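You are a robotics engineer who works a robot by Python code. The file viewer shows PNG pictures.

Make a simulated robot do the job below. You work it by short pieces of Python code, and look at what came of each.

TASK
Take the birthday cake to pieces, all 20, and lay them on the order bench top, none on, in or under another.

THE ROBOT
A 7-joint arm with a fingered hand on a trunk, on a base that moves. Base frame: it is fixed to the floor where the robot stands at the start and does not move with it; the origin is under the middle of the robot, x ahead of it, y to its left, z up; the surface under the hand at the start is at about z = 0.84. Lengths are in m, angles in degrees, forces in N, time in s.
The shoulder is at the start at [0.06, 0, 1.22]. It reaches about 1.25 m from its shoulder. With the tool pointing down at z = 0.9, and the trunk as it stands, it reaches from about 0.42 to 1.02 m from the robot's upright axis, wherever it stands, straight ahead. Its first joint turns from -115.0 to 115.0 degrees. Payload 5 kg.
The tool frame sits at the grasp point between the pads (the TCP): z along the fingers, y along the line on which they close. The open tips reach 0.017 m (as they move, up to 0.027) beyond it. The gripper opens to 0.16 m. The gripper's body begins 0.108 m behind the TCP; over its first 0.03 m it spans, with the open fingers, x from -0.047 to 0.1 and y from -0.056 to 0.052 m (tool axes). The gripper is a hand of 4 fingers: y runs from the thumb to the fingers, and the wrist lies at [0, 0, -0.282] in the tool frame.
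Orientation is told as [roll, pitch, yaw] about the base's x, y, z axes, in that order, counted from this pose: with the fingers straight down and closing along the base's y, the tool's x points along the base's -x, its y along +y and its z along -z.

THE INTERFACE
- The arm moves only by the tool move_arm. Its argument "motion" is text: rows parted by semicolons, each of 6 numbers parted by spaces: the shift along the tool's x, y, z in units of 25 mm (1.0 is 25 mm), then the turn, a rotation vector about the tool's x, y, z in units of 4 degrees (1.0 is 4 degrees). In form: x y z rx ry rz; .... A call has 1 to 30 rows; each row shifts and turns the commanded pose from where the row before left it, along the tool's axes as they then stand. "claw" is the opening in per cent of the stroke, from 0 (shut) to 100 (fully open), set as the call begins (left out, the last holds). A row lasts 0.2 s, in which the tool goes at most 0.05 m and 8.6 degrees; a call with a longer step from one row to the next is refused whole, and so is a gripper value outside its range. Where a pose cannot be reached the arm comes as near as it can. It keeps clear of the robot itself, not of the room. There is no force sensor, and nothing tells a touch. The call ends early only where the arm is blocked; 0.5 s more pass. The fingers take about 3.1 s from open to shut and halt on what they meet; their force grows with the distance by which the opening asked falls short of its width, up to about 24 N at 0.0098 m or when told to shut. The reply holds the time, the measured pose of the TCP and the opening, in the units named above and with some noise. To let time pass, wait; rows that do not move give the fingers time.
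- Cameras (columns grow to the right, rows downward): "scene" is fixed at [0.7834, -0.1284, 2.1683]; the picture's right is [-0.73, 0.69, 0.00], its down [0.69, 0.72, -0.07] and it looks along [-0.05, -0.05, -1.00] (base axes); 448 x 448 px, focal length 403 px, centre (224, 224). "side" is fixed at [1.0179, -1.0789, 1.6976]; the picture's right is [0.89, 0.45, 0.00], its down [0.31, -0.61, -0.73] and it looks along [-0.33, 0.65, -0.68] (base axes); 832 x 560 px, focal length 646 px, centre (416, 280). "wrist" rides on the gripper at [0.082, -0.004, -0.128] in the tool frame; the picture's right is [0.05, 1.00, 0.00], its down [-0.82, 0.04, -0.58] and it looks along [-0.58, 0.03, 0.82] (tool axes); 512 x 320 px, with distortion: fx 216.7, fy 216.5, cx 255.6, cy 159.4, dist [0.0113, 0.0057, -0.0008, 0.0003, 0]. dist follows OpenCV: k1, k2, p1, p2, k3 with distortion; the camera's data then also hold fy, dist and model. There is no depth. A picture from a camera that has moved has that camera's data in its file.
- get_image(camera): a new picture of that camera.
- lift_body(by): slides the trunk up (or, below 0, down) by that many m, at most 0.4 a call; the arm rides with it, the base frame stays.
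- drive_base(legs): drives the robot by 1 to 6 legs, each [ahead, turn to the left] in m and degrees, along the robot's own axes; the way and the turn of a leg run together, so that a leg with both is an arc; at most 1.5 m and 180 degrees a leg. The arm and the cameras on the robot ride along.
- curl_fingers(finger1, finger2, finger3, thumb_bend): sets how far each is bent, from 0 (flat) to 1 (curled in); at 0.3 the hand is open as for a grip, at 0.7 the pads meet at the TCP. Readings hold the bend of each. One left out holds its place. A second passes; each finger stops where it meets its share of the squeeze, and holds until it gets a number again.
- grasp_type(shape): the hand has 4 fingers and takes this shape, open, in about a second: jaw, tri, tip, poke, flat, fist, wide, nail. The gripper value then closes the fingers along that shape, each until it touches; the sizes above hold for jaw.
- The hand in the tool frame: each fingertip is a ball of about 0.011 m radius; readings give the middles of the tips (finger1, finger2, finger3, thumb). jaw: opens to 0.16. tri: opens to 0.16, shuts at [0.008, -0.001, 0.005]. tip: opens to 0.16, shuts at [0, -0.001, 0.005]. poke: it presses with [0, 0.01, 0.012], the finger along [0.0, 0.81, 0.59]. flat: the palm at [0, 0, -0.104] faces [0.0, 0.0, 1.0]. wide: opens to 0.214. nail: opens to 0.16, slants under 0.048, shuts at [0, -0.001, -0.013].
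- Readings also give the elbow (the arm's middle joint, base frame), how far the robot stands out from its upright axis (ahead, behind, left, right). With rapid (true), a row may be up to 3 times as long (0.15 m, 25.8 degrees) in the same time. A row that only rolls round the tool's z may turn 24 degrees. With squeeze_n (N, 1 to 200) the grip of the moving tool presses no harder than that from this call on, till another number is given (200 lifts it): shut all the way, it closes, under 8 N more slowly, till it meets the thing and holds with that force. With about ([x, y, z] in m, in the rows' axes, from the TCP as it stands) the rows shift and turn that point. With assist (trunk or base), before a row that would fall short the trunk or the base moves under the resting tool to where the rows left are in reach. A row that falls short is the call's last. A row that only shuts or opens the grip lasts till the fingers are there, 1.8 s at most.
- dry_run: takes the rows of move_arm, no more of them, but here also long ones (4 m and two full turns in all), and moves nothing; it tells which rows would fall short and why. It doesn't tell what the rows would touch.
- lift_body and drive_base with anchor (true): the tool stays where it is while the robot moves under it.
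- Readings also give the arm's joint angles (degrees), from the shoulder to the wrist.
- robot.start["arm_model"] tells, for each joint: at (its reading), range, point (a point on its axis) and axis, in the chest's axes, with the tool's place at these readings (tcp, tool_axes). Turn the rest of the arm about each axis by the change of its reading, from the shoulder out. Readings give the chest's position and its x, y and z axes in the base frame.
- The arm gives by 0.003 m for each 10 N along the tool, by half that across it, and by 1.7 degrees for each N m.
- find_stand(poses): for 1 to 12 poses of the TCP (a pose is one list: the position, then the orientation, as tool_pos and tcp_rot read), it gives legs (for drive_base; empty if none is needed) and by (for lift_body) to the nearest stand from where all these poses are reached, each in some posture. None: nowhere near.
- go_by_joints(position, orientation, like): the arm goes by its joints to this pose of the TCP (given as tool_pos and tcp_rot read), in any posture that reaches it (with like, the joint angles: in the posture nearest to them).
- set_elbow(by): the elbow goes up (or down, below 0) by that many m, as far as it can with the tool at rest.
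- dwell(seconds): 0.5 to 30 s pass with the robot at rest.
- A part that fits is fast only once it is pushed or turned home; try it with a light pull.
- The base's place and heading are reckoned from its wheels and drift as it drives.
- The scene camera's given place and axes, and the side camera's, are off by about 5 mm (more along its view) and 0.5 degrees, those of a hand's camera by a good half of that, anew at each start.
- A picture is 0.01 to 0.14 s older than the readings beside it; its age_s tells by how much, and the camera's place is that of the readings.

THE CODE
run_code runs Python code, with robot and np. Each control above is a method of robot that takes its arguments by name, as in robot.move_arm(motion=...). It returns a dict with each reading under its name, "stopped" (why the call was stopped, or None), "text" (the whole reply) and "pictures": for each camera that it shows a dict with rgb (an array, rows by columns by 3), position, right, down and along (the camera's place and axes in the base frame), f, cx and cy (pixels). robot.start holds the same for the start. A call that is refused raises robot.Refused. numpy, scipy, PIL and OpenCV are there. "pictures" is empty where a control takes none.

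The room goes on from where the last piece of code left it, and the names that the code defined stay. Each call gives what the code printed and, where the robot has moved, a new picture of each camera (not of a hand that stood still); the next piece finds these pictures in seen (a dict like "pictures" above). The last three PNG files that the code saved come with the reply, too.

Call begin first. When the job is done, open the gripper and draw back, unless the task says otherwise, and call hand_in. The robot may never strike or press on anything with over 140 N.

Request:
begin()

```text
The code runs in /workdir/runs/start0.
time: 0.0
tool_pos: [0.7138, -0.1819, 1.1163]
tcp_rot: [0.2, 0.0, 0.0]
opening: 0.1601
shape: jaw
bend: [0.3, 0.3, 0.3, 0.3]
fingertips: [[0.0298, 0.0906, 0.0073], [0.0004, 0.0901, 0.0071], [-0.03, 0.09, 0.0066], [0.0, -0.0922, 0.0035]]
joint angles: [33.9, 31.2, 24.9, 97.0, -15.3, 55.2, -93.4]
elbow: [0.3116, -0.1493, 1.6247]
trunk travel left (down, up): [-0.575, 0.415]
robot x, y, heading: [0.0007, 0.0021, 0.0]
stands out: [0.768, 0.31, 0.35, 0.35]
chest position: [0.0005, 0.0002, 1.2208]
chest axes: [[1.0, 0.0, -0.0001], [0.0, 1.0, 0.0], [0.0001, 0.0, 1.0]]
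at 0 s; pictures: scene, wrist, side
```

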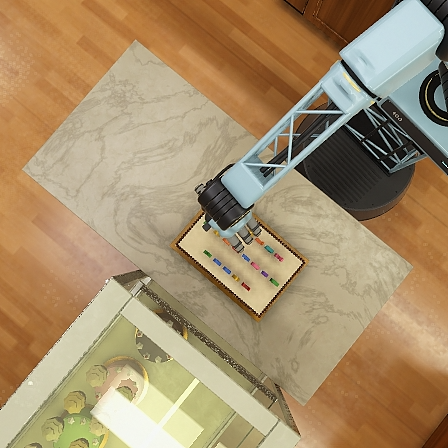

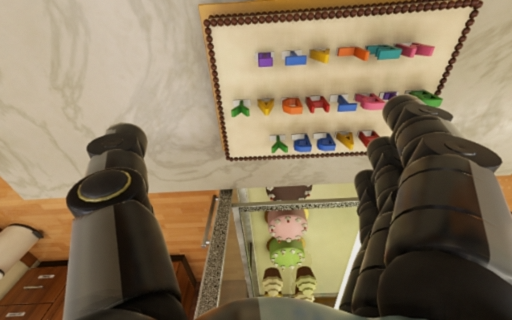

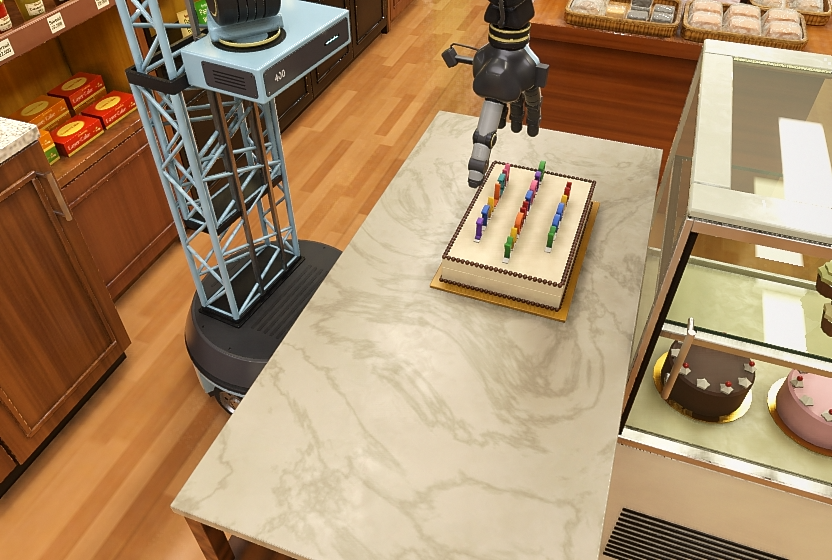

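```python
from PIL import Image
import cv2
print(robot.start.keys())
print(robot.start['text'])
print(robot.start['arm_model'])
P=robot.start['pictures']
for k,v in P.items():
    print(k,{a:b for a,b in v.items() if a!='rgb'})
def crop(img,box,s,name):
    im=Image.fromarray(img).crop(box); im=im.resize((int(im.width*s),int(im.height*s)),Image.LANCZOS); im.save(name)
crop(P['side']['rgb'],(410,130,630,340),5,'a.png')
crop(P['wrist']['rgb'],(190,0,500,180),4,'b.png')
crop(P['scene']['rgb'],(160,190,320,330),6,'c.png')
```

```text
dict_keys(['stopped', 'text', 'time', 'tool_pos', 'tcp_rot', 'opening', 'shape', 'bend', 'fingertips', 'joint angles', 'elbow', 'trunk travel left (down, up)', 'robot x, y, heading', 'stands out', 'chest position', 'chest axes', 'pictures', 'arm_model'])
time: 0.0
tool_pos: [0.7138, -0.1819, 1.1163]
tcp_rot: [0.2, 0.0, 0.0]
opening: 0.1601
shape: jaw
bend: [0.3, 0.3, 0.3, 0.3]
fingertips: [[0.0298, 0.0906, 0.0073], [0.0004, 0.0901, 0.0071], [-0.03, 0.09, 0.0066], [0.0, -0.0922, 0.0035]]
joint angles: [33.9, 31.2, 24.9, 97.0, -15.3, 55.2, -93.4]
elbow: [0.3116, -0.1493, 1.6247]
trunk travel left (down, up): [-0.575, 0.415]
robot x, y, heading: [0.0007, 0.0021, 0.0]
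stands out: [0.768, 0.31, 0.35, 0.35]
chest position: [0.0005, 0.0002, 1.2208]
chest axes: [[1.0, 0.0, -0.0001], [0.0, 1.0, 0.0], [0.0001, 0.0, 1.0]]
{'at': [33.94, 31.18, 24.88, 96.97, -15.3, 55.22, -93.43], 'range': [[-112.0, 112.0], [-18.0, 155.0], [-147.0, 147.0], [2.0, 147.0], [-164.0, 164.0], [-115.0, 115.0], [-172.0, 172.0]], 'point': [[0.0599, 0.0, -0.0999], [0.0599, 0.0, 0.0001], [0.1242, -0.0432, 0.1282], [0.3122, -0.1479, 0.4069], [0.4562, -0.1679, 0.3571], [0.7132, -0.1831, 0.1785], [0.7133, -0.183, 0.1085]], 'axis': [[0.0001, 0.0, -1.0], [0.5583, 0.8297, 0.0], [0.4294, -0.289, 0.8556], [0.2078, 0.9536, 0.2178], [0.8202, -0.0486, -0.57], [0.0598, 0.9982, 0.001], [0.0006, 0.0009, -1.0]], 'slides': [False, False, False, False, False, False, False], 'tcp': [0.7134, -0.1828, -0.1032], 'tool_axes': [[-1.0, 0.0, -0.0006], [0.0, 1.0, 0.0009], [0.0006, 0.0009, -1.0]]}
scene {'position': array([ 0.7834, -0.1284,  2.1683]), 'right': array([-0.7252,  0.6886,  0.    ]), 'down': array([ 0.6871,  0.7236, -0.0663]), 'along': array([-0.0457, -0.0481, -0.9978]), 'f': 402.9, 'cx': 224.0, 'cy': 224.0, 'age_s': 0.115}
wrist {'position': array([ 0.6327, -0.1892,  1.2435]), 'right': array([-0.0512,  0.9987,  0.002 ]), 'down': array([0.8149, 0.0406, 0.5781]), 'along': array([ 0.5773,  0.0312, -0.816 ]), 'f': 216.7, 'cx': 255.6, 'cy': 159.4, 'fy': 216.5, 'dist': array([ 0.0113,  0.0057, -0.0008,  0.0003,  0.    ]), 'model': 'radial', 'age_s': 0.043}
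side {'position': array([ 1.0179, -1.0789,  1.6976]), 'right': array([0.8924, 0.4511, 0.    ]), 'down': array([ 0.3083, -0.6099, -0.73  ]), 'along': array([-0.3294,  0.6515, -0.6834]), 'f': 645.9, 'cx': 416.0, 'cy': 280.0, 'age_s': 0.087}
at 0 s; pictures: a.png, b.png, c.png
```

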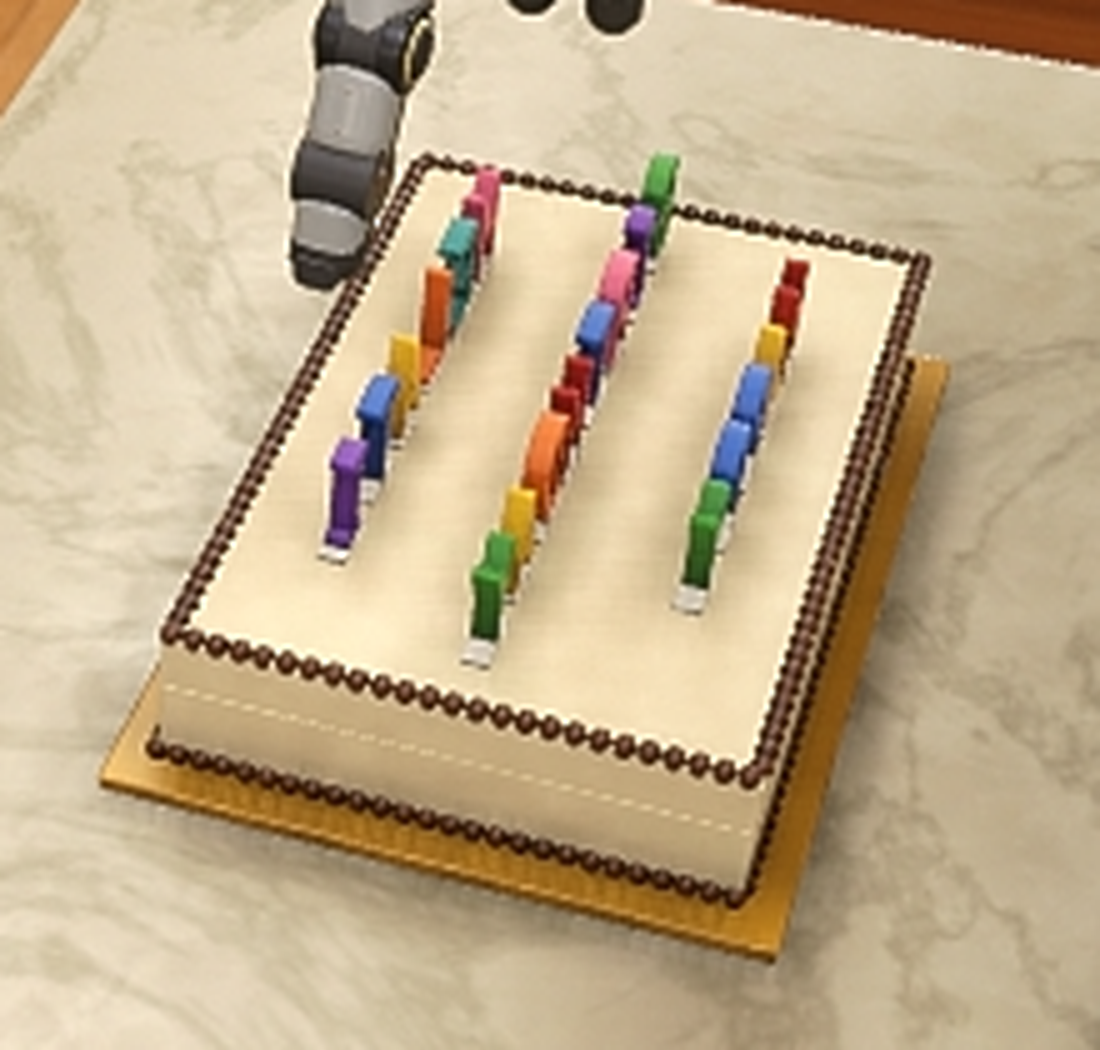

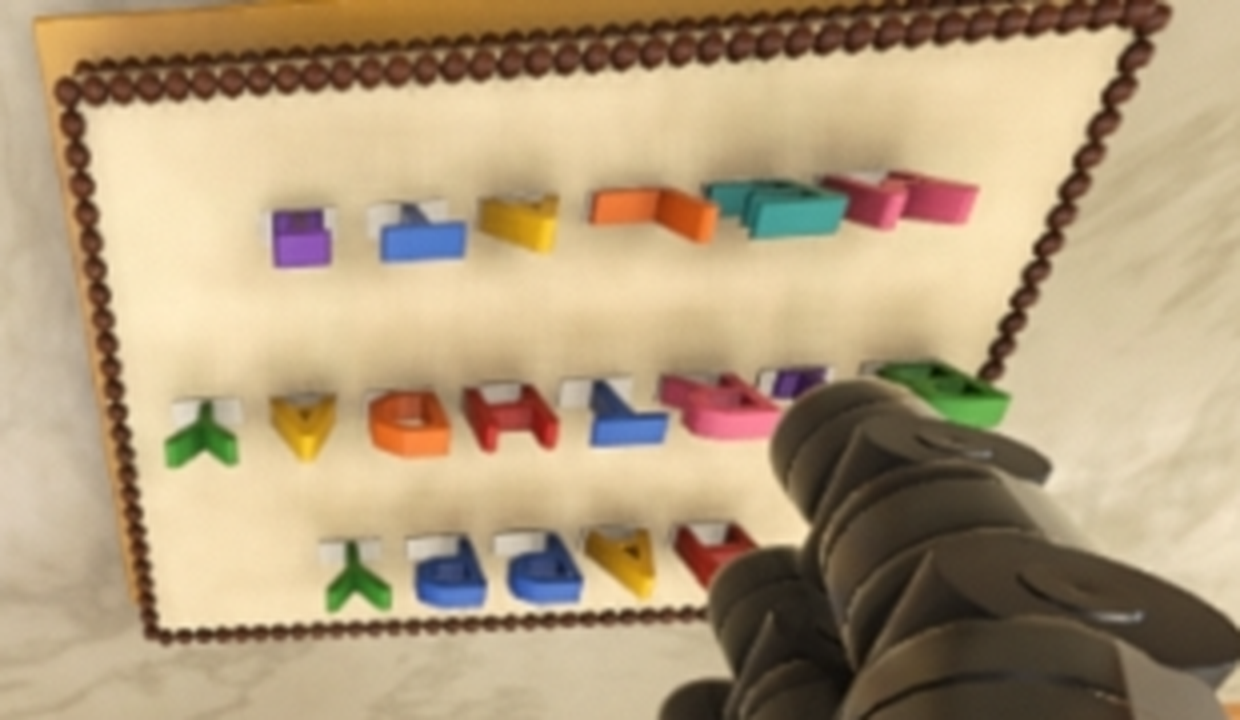

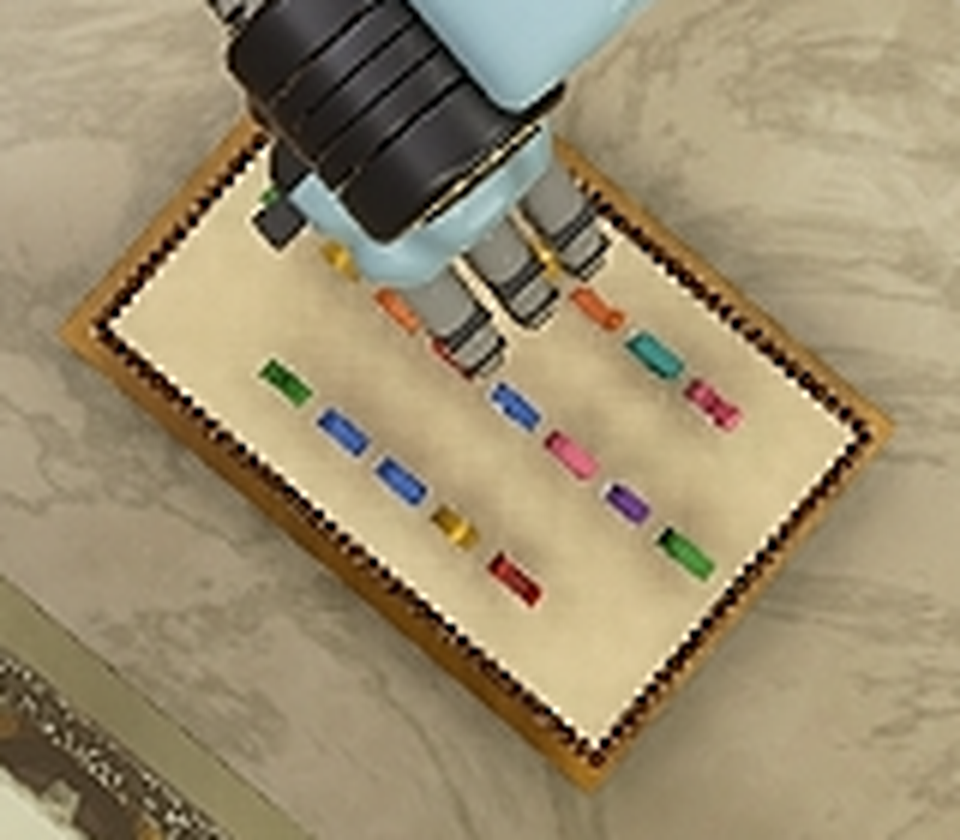

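```python
from scipy.spatial.transform import Rotation as Rot
np.set_printoptions(precision=4,suppress=True,linewidth=160)
R0=np.diag([-1.,1,-1])
def rpy2R(rpy): return Rot.from_euler('xyz',rpy,degrees=True).as_matrix()@R0
def R2rpy(R): return Rot.from_matrix(R@R0.T).as_euler('xyz',degrees=True)
def ray(c,u,v):
    if 'dist' in c:
        K=np.array([[c['f'],0,c['cx']],[0,c['fy'],c['cy']],[0,0,1]])
        x,y=cv2.undistortPoints(np.array([[[u,v]]],float),K,np.array(c['dist']))[0,0]
    else: x,y=(u-c['cx'])/c['f'],(v-c['cy'])/c['f']
    d=np.array(c['along'])+x*np.array(c['right'])+y*np.array(c['down'])
    return np.array(c['position']),d/np.linalg.norm(d)
def onz(c,u,v,z):
    o,d=ray(c,u,v); return o+d*(z-o[2])/d[2]
def proj(c,p):
    q=np.atleast_2d(p)-c['position']
    z=q@c['along']; x=q@c['right']/z; y=q@c['down']/z
    if 'dist' in c:
        k1,k2,p1,p2,k3=c['dist']; r2=x*x+y*y; s=1+k1*r2+k2*r2*r2
        x,y=x*s+2*p1*x*y+p2*(r2+2*x*x), y*s+p1*(r2+2*y*y)+2*p2*x*y
    o=np.stack([c['cx']+c['f']*x,c['cy']+c.get('fy',c['f'])*y],-1)
    return o[0] if np.ndim(p)==1 else o
def tri(obs):
    A=np.zeros((3,3));b=np.zeros(3)
    for c,u,v in obs:
        o,d=ray(c,u,v);M=np.eye(3)-np.outer(d,d);A+=M;b+=M@o
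    p=np.linalg.solve(A,b)
    return p,[np.round(proj(c,p)-[u,v],1) for c,u,v in obs]
sc,sd,wr=P['scene'],P['side'],P['wrist']
print('table scene',[onz(sc,u,v,0.84) for u,v in [(135,40),(22,170),(304,405),(412,266)]])
print('table side',[onz(sd,u,v,0.84) for u,v in [(172,507),(439,111),(662,149)]])
# cake top corners
print(tri([(sd,410+170/5,130+632/5),(wr,190+68/4,90/4)]))
print(tri([(sd,410+752/5,130+775/5),(wr,190+152/4,633/4),(sc,160+100/6,190+330/6)]))
print(tri([(sd,410+425/5,130+160/5),(wr,190+1155/4,15/4),(sc,160+868/6,190+435/6)]))
print(tri([(sd,410+922/5,130+260/5),(sc,160+597/6,190+760/6)]))
print('board',tri([(sd,410+775/5,130+958/5),(sc,160+58/6,190+333/6)]),tri([(sd,410+100/5,130+778/5),(wr,190+35/4,20/4)]))
print('I top',tri([(sd,410+350/5,130+450/5),(wr,190+302/4,252/4)]))
print('T top',tri([(sd,410+380/5,130+395/5),(wr,190+423/4,243/4)]))
```

```text
table scene [array([ 0.5098, -0.857 ,  0.84  ]), array([ 1.0867, -0.787 ,  0.84  ]), array([0.9372, 0.4064, 0.84  ]), array([0.3703, 0.3325, 0.84  ])]
table side [array([ 0.5086, -0.8355,  0.84  ]), array([0.359 , 0.3617, 0.84  ]), array([0.9345, 0.4382, 0.84  ])]
(array([ 0.6555, -0.2497,  0.9118]), [array([-0.7, -0. ]), array([0.4, 1. ])])
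(array([ 0.8732, -0.2342,  0.9138]), [array([-0.8,  2. ]), array([-3.3,  3.1]), array([2.9, 1. ])])
(array([0.6265, 0.0701, 0.9254]), [array([-1.3, -0.5]), array([-4.6,  4.9]), array([ 0.9, -0. ])])
(array([0.843 , 0.0911, 0.9262]), [array([-0.2, -0. ]), array([-0.,  0.])])
board (array([ 0.8993, -0.2616,  0.8641]), [array([-0.2, -0. ]), array([-0.1,  0.1])]) (array([ 0.6385, -0.2717,  0.8486]), [array([-0.6, -0.1]), array([0.3, 0.9])])
I top (array([ 0.6916, -0.1726,  0.9556]), [array([-1. ,  0.2]), array([0.6, 1.4])])
T top (array([ 0.6878, -0.1352,  0.9545]), [array([-1.2,  0.3]), array([0.7, 1.8])])
at 0 s; pictures: none, as the robot has not moved
```

```python
S={'r':robot.start}
def upd(r):
    S['r']=r
    if r.get('stopped'): print('STOPPED:',r['stopped'])
    return r
def pose():
    r=S['r']; return np.array(r['tool_pos'],float),rpy2R(r['tcp_rot'])
def rows_between(p0,Ra,p1,Rb,step=0.03,astep=6,n=None):
    rv=Rot.from_matrix(Ra.T@Rb).as_rotvec()
    if n is None: n=int(max(1,np.ceil(np.linalg.norm(p1-p0)/step),np.ceil(np.degrees(np.linalg.norm(rv))/astep)))
    rows=[];Rc=Ra.copy();dR=Rot.from_rotvec(rv/n).as_matrix()
    for i in range(n):
        rows.append(np.r_[Rc.T@((p1-p0)/n)/0.025,np.degrees(rv/n)/4]);Rc=Rc@dR
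    return rows
def fmt(rows): return '; '.join(' '.join('%.4f'%x for x in r) for r in rows)
def goto(p,R=None,step=0.03,astep=6,**kw):
    p0,Ra=pose(); R=Ra if R is None else (rpy2R(R) if np.ndim(R)==1 else R)
    rows=rows_between(p0,Ra,np.array(p,float),R,step,astep)
    for i in range(0,len(rows),30):
        r=upd(robot.move_arm(motion=fmt(rows[i:i+30]),**kw))
        if r.get('stopped'): break
    return r
def brief():
    r=S['r']; print('t',r['time'],'pos',r['tool_pos'],'rot',r['tcp_rot'],'open',r['opening'],'q',r['joint angles'],'chest',r['chest position'])
r=goto([0.70,-0.08,1.12],[0,0,0]); print(r['text']); print(r['pictures'].keys())
V={}
V['a']=r['pictures']['wrist']
r=goto([0.62,-0.08,1.08],[0,0,0]); brief()
V['b']=r['pictures']['wrist']
crop(V['a']['rgb'],(0,0,512,320),3,'a.png');crop(V['b']['rgb'],(0,0,512,320),3,'b.png')
```

```text
time: 1.3
tool_pos: [0.6993, -0.0808, 1.1188]
tcp_rot: [-0.2, -0.1, -0.1]
opening: 0.1601
shape: jaw
bend: [0.3, 0.3, 0.3, 0.3]
fingertips: [[0.0299, 0.0902, 0.0065], [0.0001, 0.0905, 0.0058], [-0.0299, 0.0903, 0.0058], [0.0, -0.0922, 0.0035]]
joint angles: [27.0, 27.7, 25.9, 102.5, -15.0, 53.1, -84.5]
elbow: [0.3073, -0.1039, 1.6464]
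joints allow a turn about the tool's z of: [320.0, -120.0]
trunk travel left (down, up): [-0.575, 0.415]
robot x, y, heading: [0.0007, 0.0021, 0.0]
stands out: [0.756, 0.31, 0.35, 0.35]
chest position: [0.0006, -0.0, 1.2208]
chest axes: [[1.0, -0.0001, -0.0002], [0.0001, 1.0, 0.0001], [0.0002, -0.0001, 1.0]]
dict_keys([])
Traceback (most recent call last):
  File "code3", line 28, in <module>
    V['a']=r['pictures']['wrist']
           ~~~~~~~~~~~~~^^^^^^^^^
KeyError: 'wrist'
at 1 s; pictures: scene, wrist, side
```

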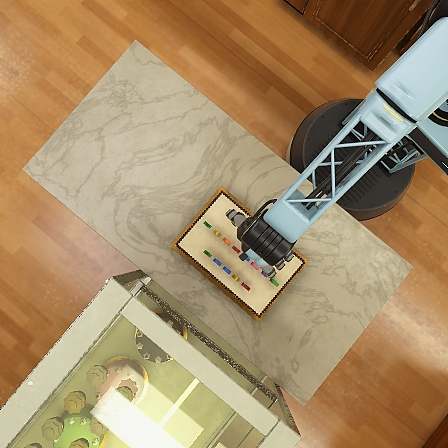

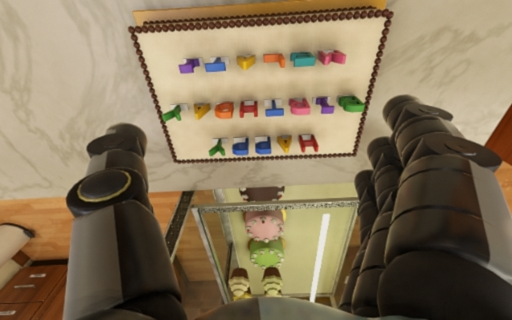

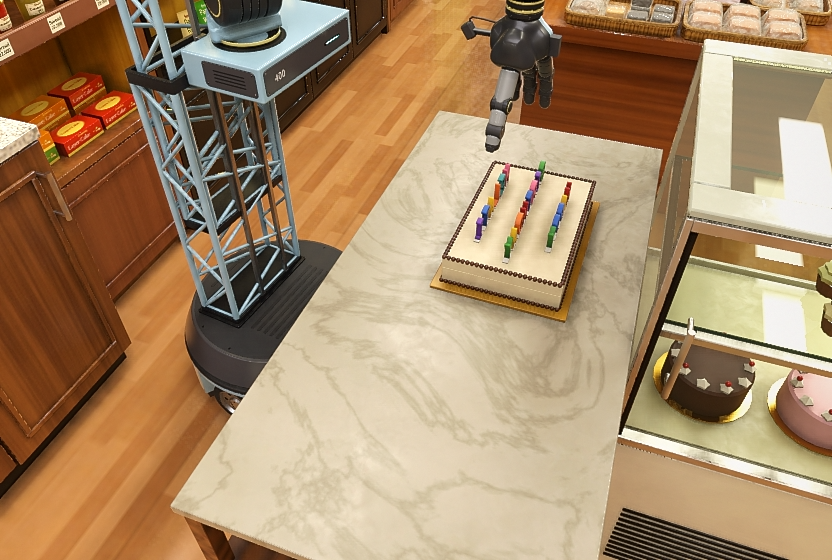

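```python
def pic(cam='wrist'):
    r=robot.get_image(camera=cam); return r['pictures'][cam]
V={}
r=robot.get_image(camera='wrist'); print(r['text'])
V['a']=r['pictures']['wrist']
r=goto([0.62,-0.08,1.04],[0,0,0]); brief()
V['b']=pic()
r=goto([0.55,-0.08,1.0],[0,0,0]); brief()
V['c']=pic()
crop(V['a']['rgb'],(100,0,420,200),4,'a.png');crop(V['b']['rgb'],(0,0,512,320),3,'b.png');crop(V['c']['rgb'],(0,0,512,320),3,'c.png')
```

```text
taken
t 2.6 pos [0.6183, -0.0813, 1.0407] rot [-0.1, -0.2, -0.1] open 0.1601 q [28.4, 26.2, 24.4, 117.5, -16.8, 39.4, -83.1] chest [0.0006, 0.0002, 1.2209]
t 3.7 pos [0.5512, -0.0792, 1.0009] rot [0.3, 0.3, 0.5] open 0.1601 q [29.5, 24.6, 23.3, 127.6, -18.3, 31.1, -82.7] chest [0.0005, 0.0003, 1.2209]
at 4 s; pictures: scene, wrist, side, a.png, b.png, c.png
```

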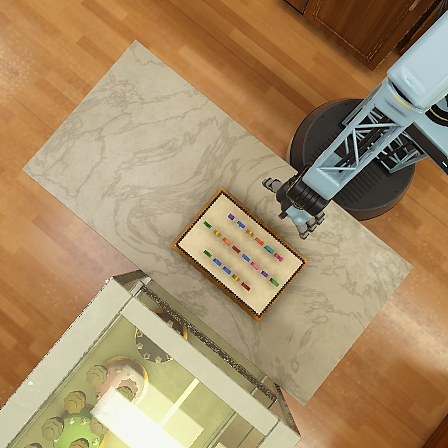

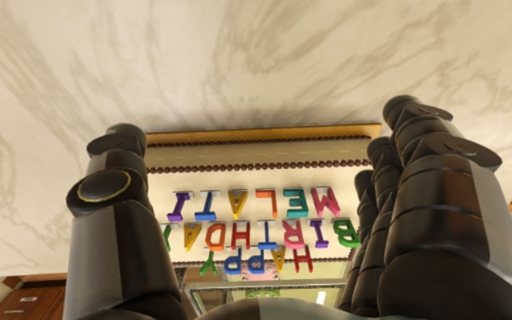

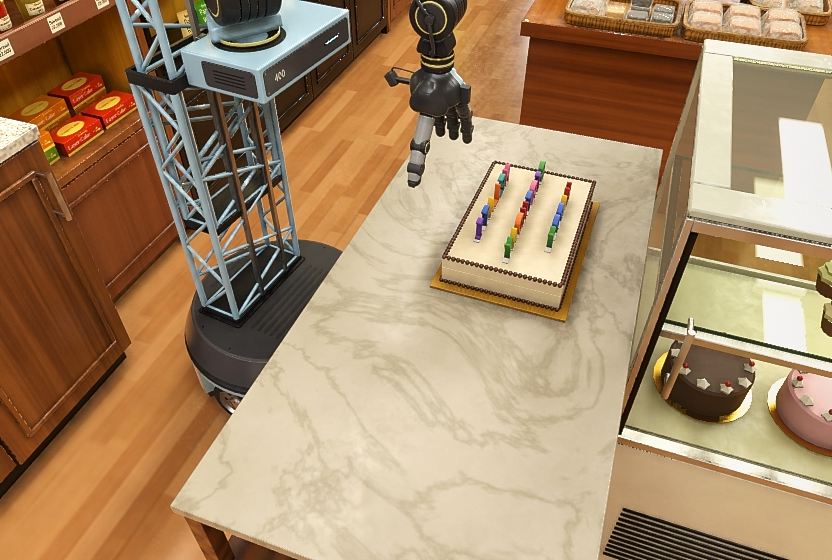

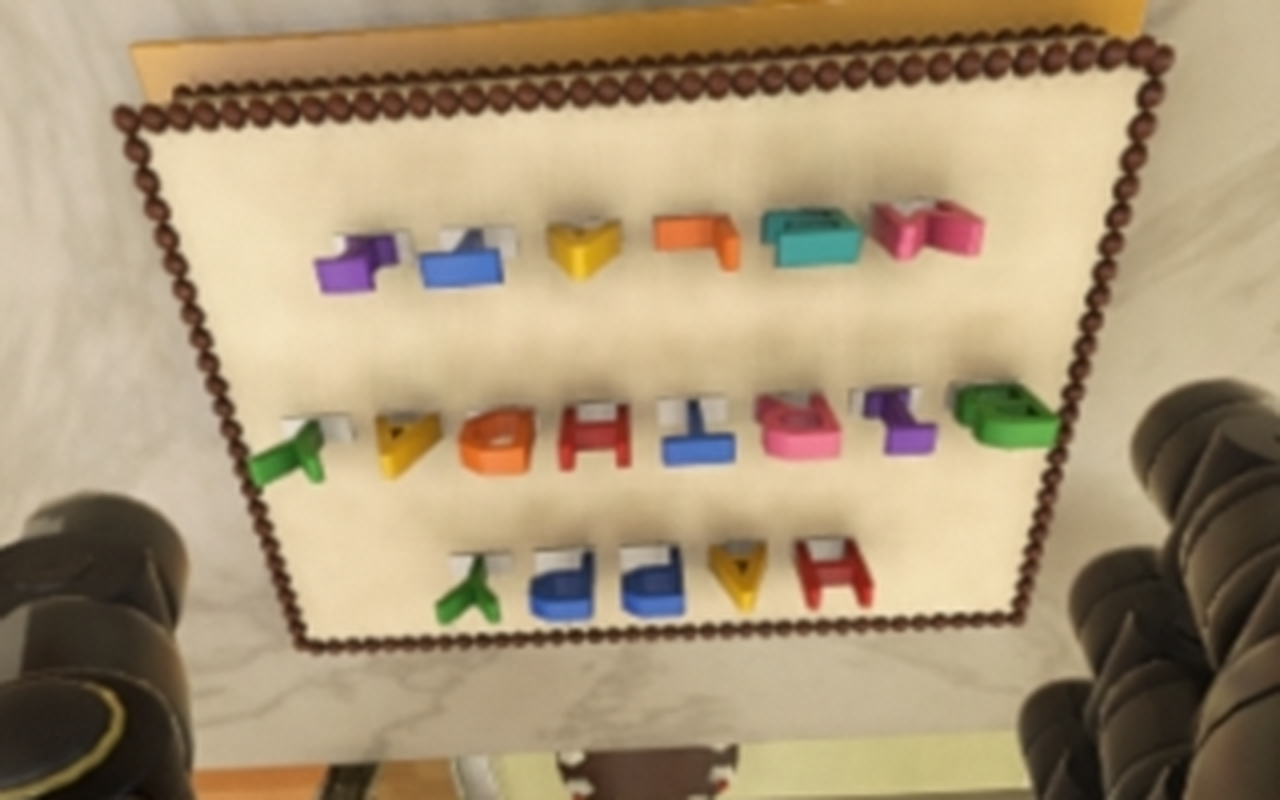

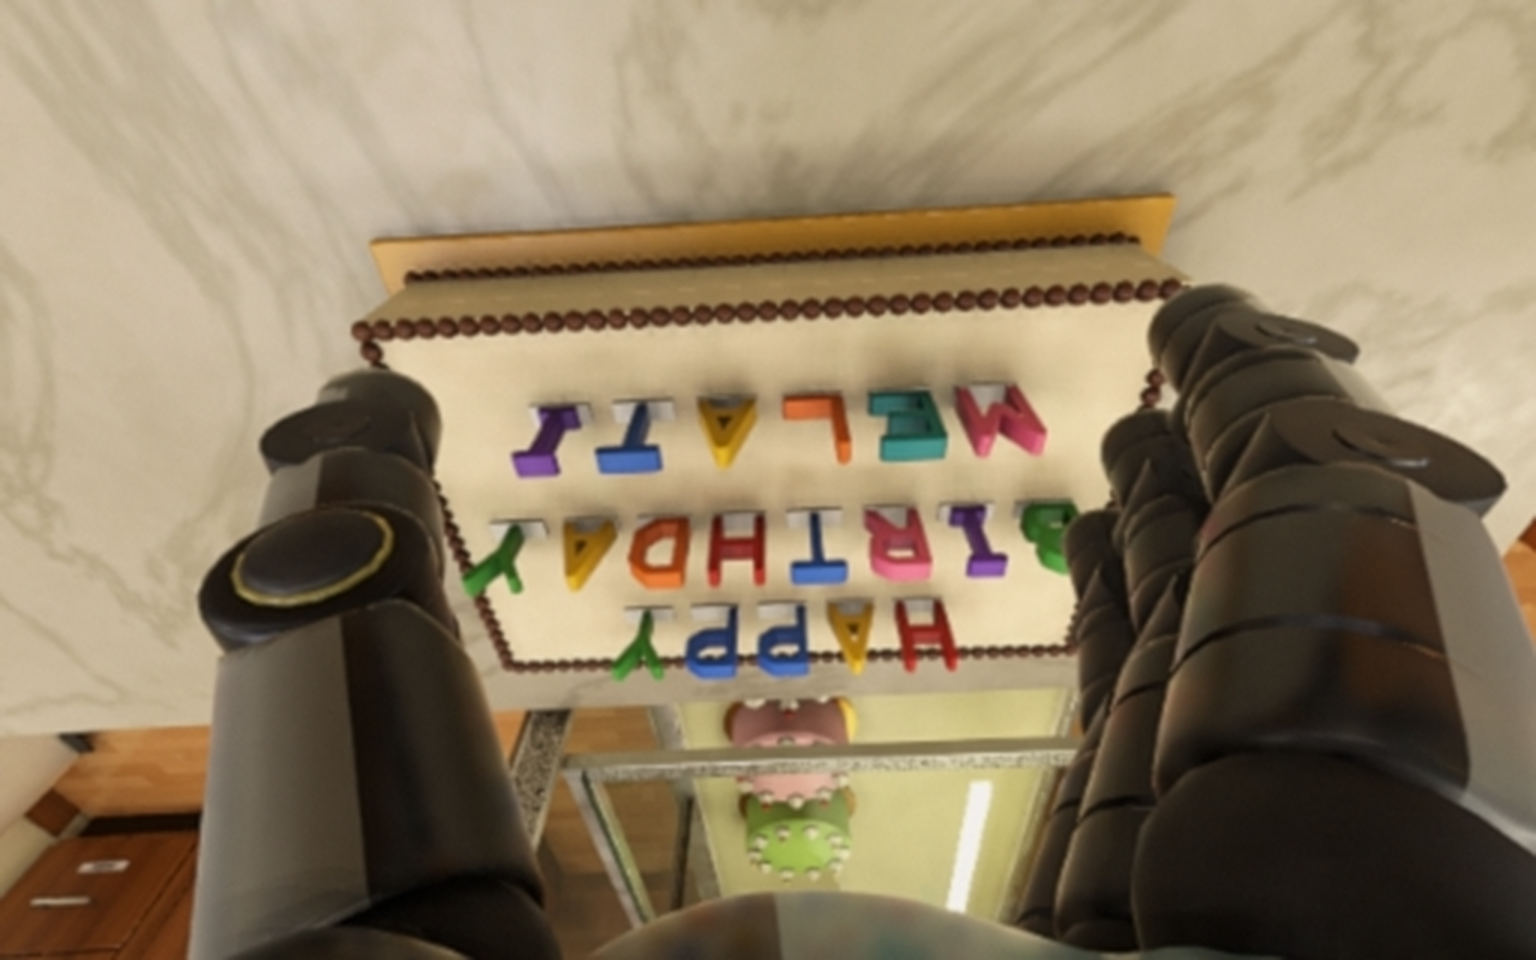

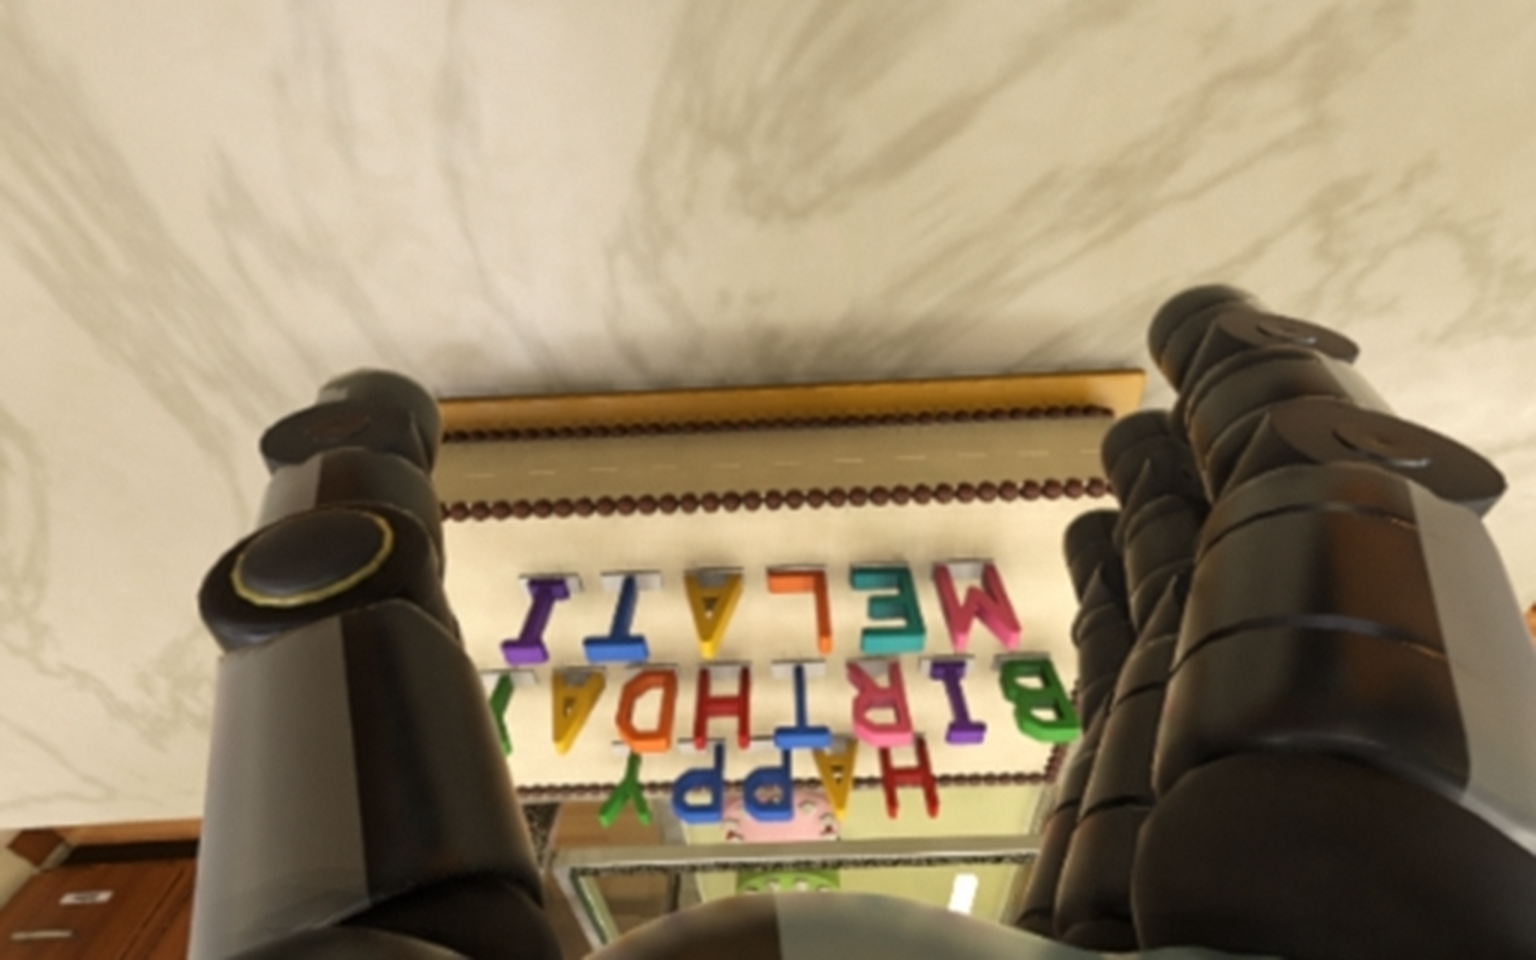

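```python
fa={'I1':(346,277),'T1':(462,272),'E':(819,250),'T2':(699,449),'I2':(910,438)}
fb={'I1':(536,463),'T1':(629,458),'E':(913,446),'T2':(819,572),'I2':(987,566)}
fc={'I1':(525,653),'T1':(616,649),'E':(894,640),'T2':(803,738),'I2':(965,735)}
for k in fa:
    print(k,tri([(V['a'],100+fa[k][0]/4-.5,fa[k][1]/4-.5),(V['b'],fb[k][0]/3-.5,fb[k][1]/3-.5),(V['c'],fc[k][0]/3-.5,fc[k][1]/3-.5)]))
print('corner',tri([(V['a'],100+125/4-.5,118/4-.5),(V['b'],362/3-.5,330/3-.5)]))
print('board',tri([(V['a'],100+131/4-.5,45/4-.5),(V['b'],370/3-.5,241/3-.5)]),tri([(V['c'],1145/3-.5,370/3-.5),(V['b'],1175/3-.5,194/3-.5)]))
goto([0.60,-0.08,1.08]); goto([0.72,-0.05,1.08],[0,0,-85],astep=8); brief()
r=upd(robot.grasp_type(shape='tip')); print(r['text'])
V['d']=pic()
for cl in (40,25,10,0):
    r=upd(robot.move_arm(motion='0 0 0 0 0 0',claw=cl)); print(cl,r['time'],r['opening'],r['fingertips'],r['bend'])
    V['cl%d'%cl]=pic()
    if cl==25: crop(pic('side')['rgb'],(410,20,630,240),4,'c.png')
crop(V['d']['rgb'],(0,0,512,320),3,'a.png');crop(V['cl25']['rgb'],(0,0,512,320),3,'b.png')
```

```text
I1 (array([ 0.6899, -0.173 ,  0.9495]), [array([-0.1, -0.1]), array([-0.4,  0.2]), array([ 0.5, -0.1])])
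T1 (array([ 0.6865, -0.1357,  0.9484]), [array([-0.1, -0.2]), array([-0.4,  0.4]), array([ 0.5, -0.3])])
E (array([ 0.6743, -0.0221,  0.9489]), [array([-0.1, -0.2]), array([-0.1,  0.3]), array([ 0.1, -0.2])])
T2 (array([ 0.7424, -0.0533,  0.9504]), [array([0.1, 0. ]), array([-0.3, -0.1]), array([0.2, 0.1])])
I2 (array([0.734 , 0.0211, 0.9515]), [array([ 0.1, -0.1]), array([-0.6,  0.1]), array([ 0.5, -0. ])])
corner (array([ 0.6539, -0.2503,  0.9094]), [array([0.4, 0.1]), array([-0.4, -0.1])])
board (array([ 0.6365, -0.2724,  0.8462]), [array([0.2, 0. ]), array([-0.2, -0. ])]) (array([0.5965, 0.1028, 0.8446]), [array([0.6, 0. ]), array([-0.7,  0.1])])
t 7.5 pos [0.7202, -0.0494, 1.0798] rot [0.2, -0.3, -85.6] open 0.1601 q [8.6, 29.9, 5.7, 101.3, -4.1, 48.9, -5.4] chest [0.0004, 0.0004, 1.2208]
time: 8.4
tool_pos: [0.72, -0.0497, 1.0798]
tcp_rot: [0.2, -0.2, -85.3]
opening: 0.1601
shape: tip
bend: [0.02, 0.3, 0.02, 0.27]
fingertips: [[0.0298, 0.1235, -0.0152], [0.0001, 0.0905, 0.0058], [-0.0305, 0.125, -0.0148], [-0.0007, -0.0925, 0.0038]]
joint angles: [8.7, 29.8, 5.8, 101.4, -4.2, 48.7, -5.6]
elbow: [0.3449, -0.0381, 1.6331]
trunk travel left (down, up): [-0.575, 0.415]
robot x, y, heading: [0.0007, 0.0021, 0.0]
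stands out: [0.862, 0.31, 0.35, 0.35]
chest position: [0.0005, 0.0002, 1.2208]
chest axes: [[1.0, 0.0, -0.0001], [0.0, 1.0, 0.0], [0.0001, 0.0, 1.0]]
40 11.0 0.0645 [[0.03, 0.1248, -0.0152], [0.0, 0.0418, 0.0069], [-0.0301, 0.1247, -0.0152], [0.0001, -0.046, 0.0037]] [0.01, 0.54, 0.01, 0.54]
25 12.3 0.0412 [[0.0302, 0.1235, -0.0132], [0.001, 0.03, 0.0063], [-0.0298, 0.1235, -0.0151], [0.0005, -0.0337, 0.0035]] [0.02, 0.61, 0.02, 0.6]
10 13.9 0.0165 [[0.0295, 0.1226, -0.0128], [-0.0003, 0.017, 0.006], [-0.0291, 0.1232, -0.013], [-0.0002, -0.0211, 0.0046]] [0.02, 0.67, 0.02, 0.65]
0 15.2 0.0 [[0.0304, 0.1202, -0.0103], [0.0008, 0.0067, 0.0062], [-0.0298, 0.1196, -0.0113], [-0.0001, -0.0111, 0.0039]] [0.04, 0.71, 0.04, 0.7]
at 15 s; pictures: scene, wrist, side, c.png, a.png, b.png
```

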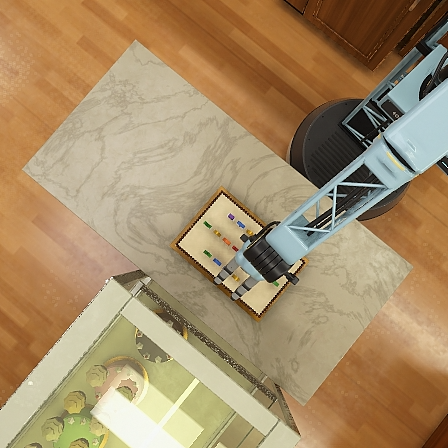

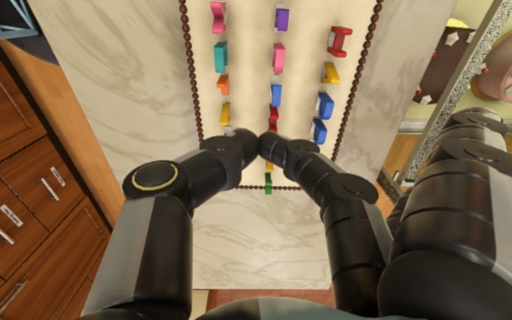

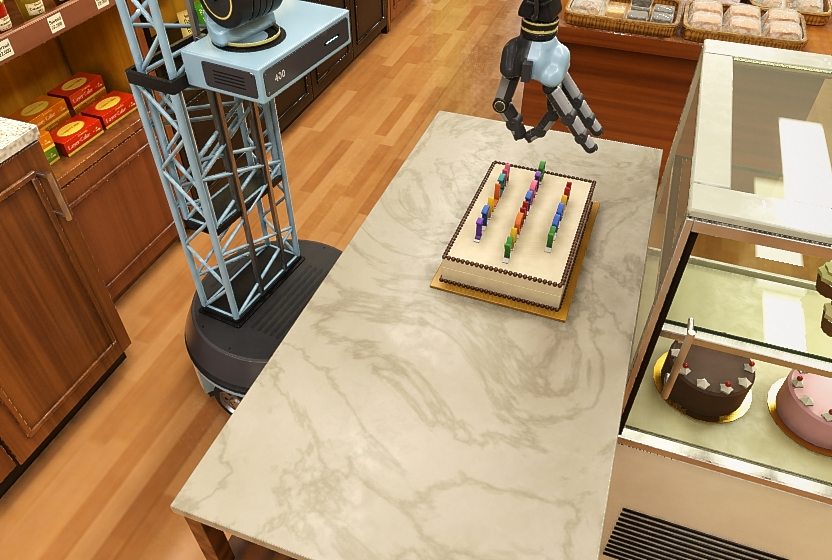

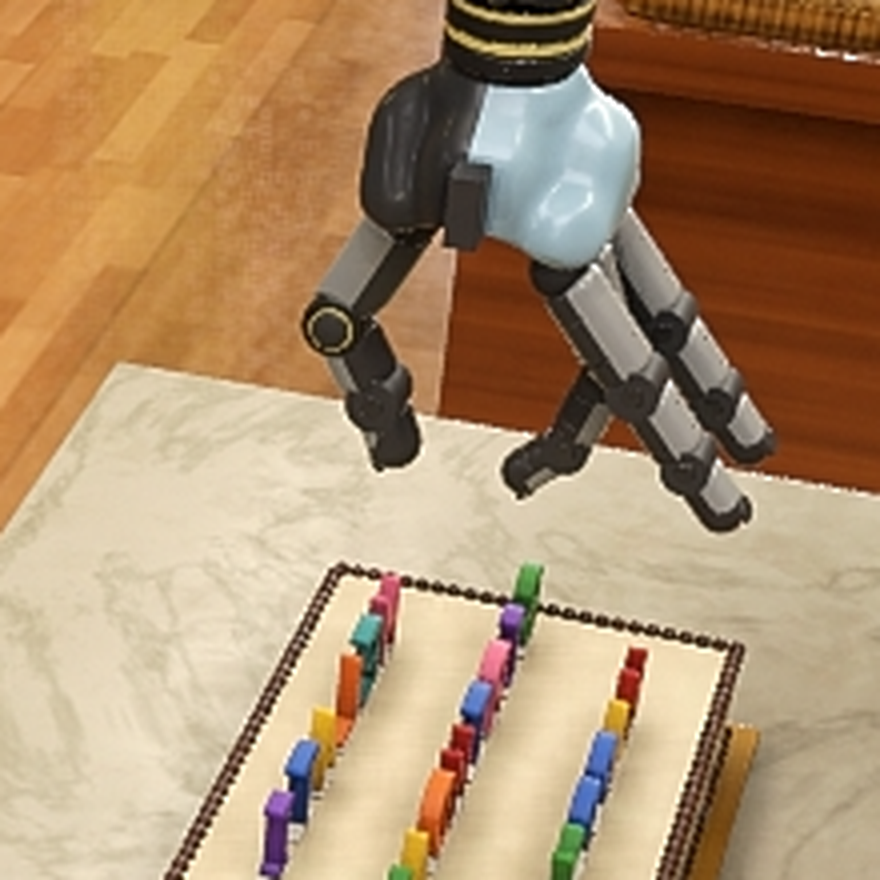

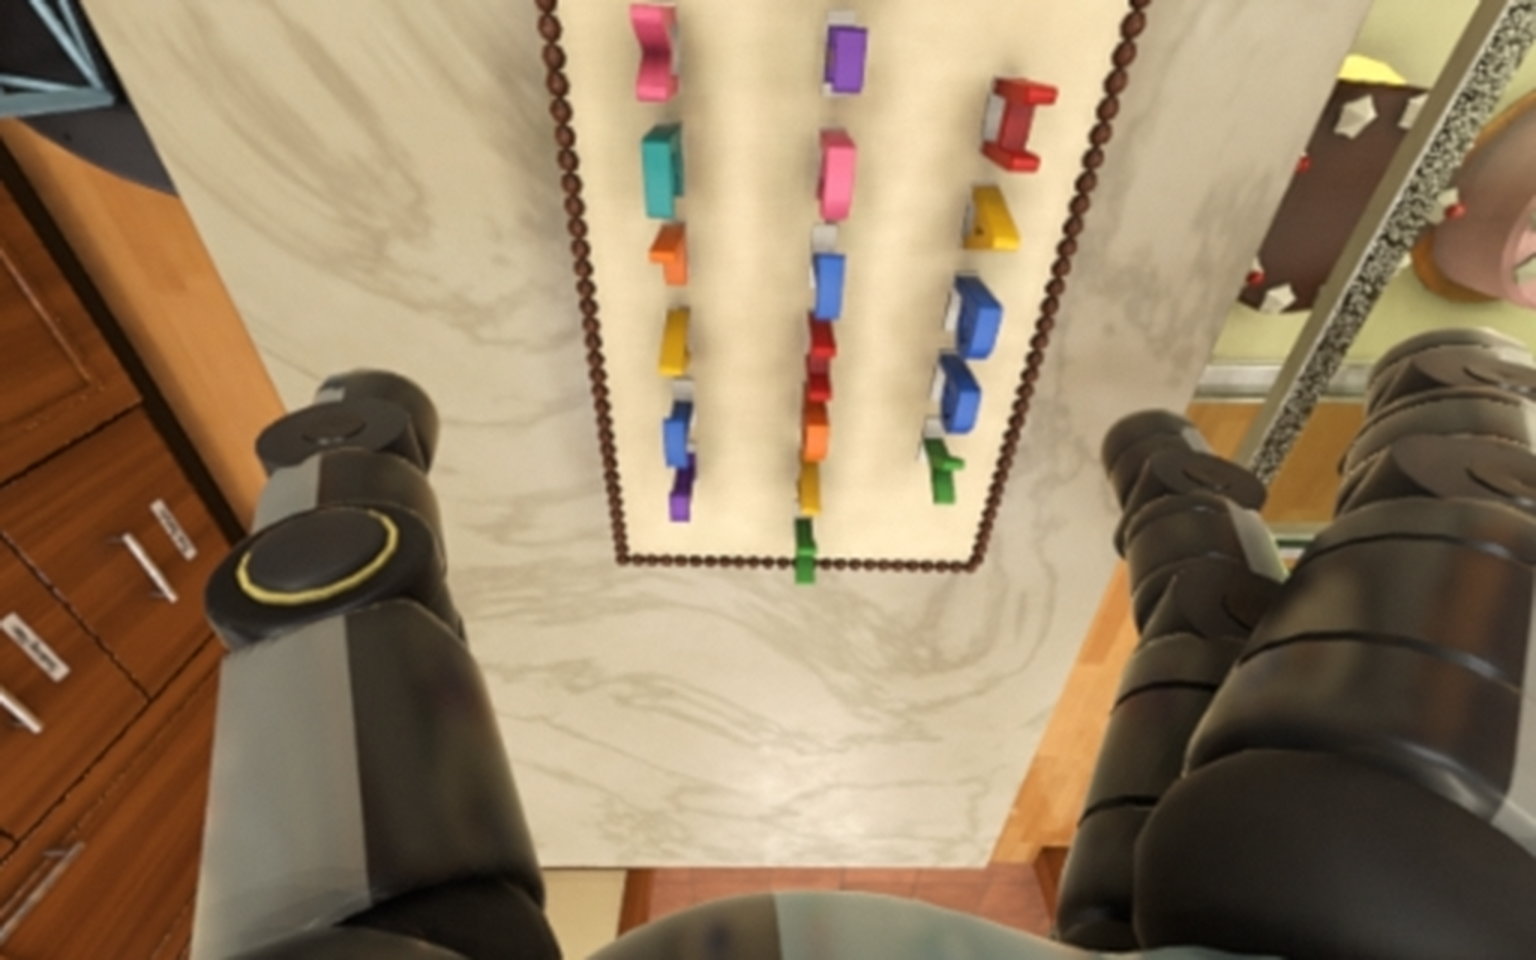

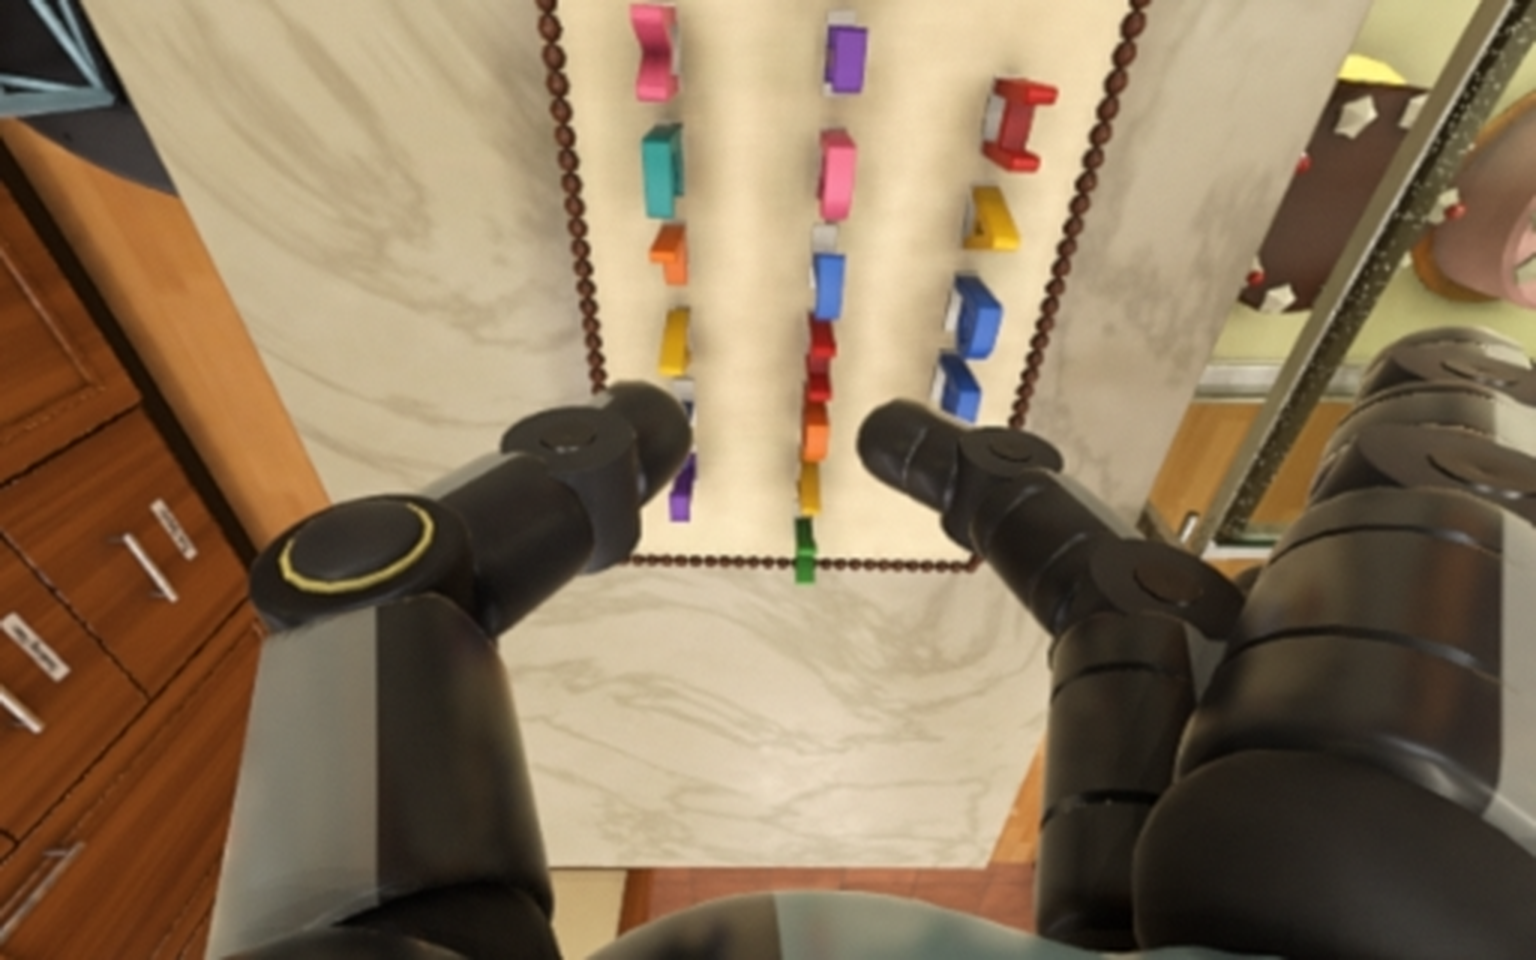

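```python
def settle(t=0.5): return upd(robot.dwell(seconds=t))
def avgpose(n=3):
    ps=[];rs=[]
    for i in range(n):
        r=settle(); ps.append(r['tool_pos']); rs.append(rpy2R(r['tcp_rot']))
    return np.mean(ps,0),Rot.from_matrix(np.array(rs)).mean().as_matrix()
def snap():
    p,R=avgpose(); c=pic(); c=dict(c); c['tp']=p; c['tR']=R; return c
upd(robot.move_arm(motion='0 0 0 0 0 0',claw=100))
C=[]
plan=[([0.72,-0.05,1.08],[0,0,-85]),([0.75,0.05,1.04],[0,0,-85]),([0.75,-0.06,1.02],[0,0,-85]),([0.70,-0.13,1.03],[0,0,-85]),
      ([0.80,-0.08,1.08],[0,0,-130]),([0.78,-0.08,1.08],[0,0,-175]),([0.70,-0.08,1.08],[0,0,-45]),([0.72,-0.08,1.06],[0,0,5]),([0.64,-0.08,1.03],[0,0,5])]
print(tri([(sd,692,218),(sc,143,273)]), tri([(sd,692,218),(sc,108,279)]))
for p,o in plan[:4]:
    goto(p,o,astep=8); C.append(snap()); brief()
crop(C[1]['rgb'],(0,0,512,320),3,'a.png');crop(C[2]['rgb'],(0,0,512,320),3,'b.png')
```

```text
(array([ 1.008 , -0.2294,  1.1132]), [array([-23.1,  -1.8]), array([-8.4,  9.2])]) (array([ 1.0399, -0.2773,  1.1538]), [array([1.7, 0. ]), array([ 0.6, -0.7])])
t 18.6 pos [0.7196, -0.0508, 1.0807] rot [0.0, -0.1, -85.1] open 0.1596 q [8.9, 29.9, 5.9, 101.1, -4.0, 49.2, -6.1] chest [0.0005, 0.0002, 1.2208]
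t 21.3 pos [0.7509, 0.0488, 1.0408] rot [0.0, -0.1, -85.1] open 0.1596 q [0.3, 35.5, 6.0, 97.2, -4.9, 47.5, 2.9] chest [0.0005, 0.0003, 1.2208]
t 24.0 pos [0.7532, -0.0577, 1.0192] rot [0.0, -0.1, -85.1] open 0.1596 q [8.7, 37.1, 5.4, 97.4, -4.7, 45.8, -6.2] chest [0.0005, 0.0002, 1.2208]
t 26.7 pos [0.6958, -0.1321, 1.0305] rot [-0.1, -0.1, -85.0] open 0.1596 q [15.7, 32.4, 5.2, 104.5, -4.2, 43.3, -13.3] chest [0.0005, 0.0002, 1.2208]
at 27 s; pictures: scene, wrist, side, a.png, b.png
```

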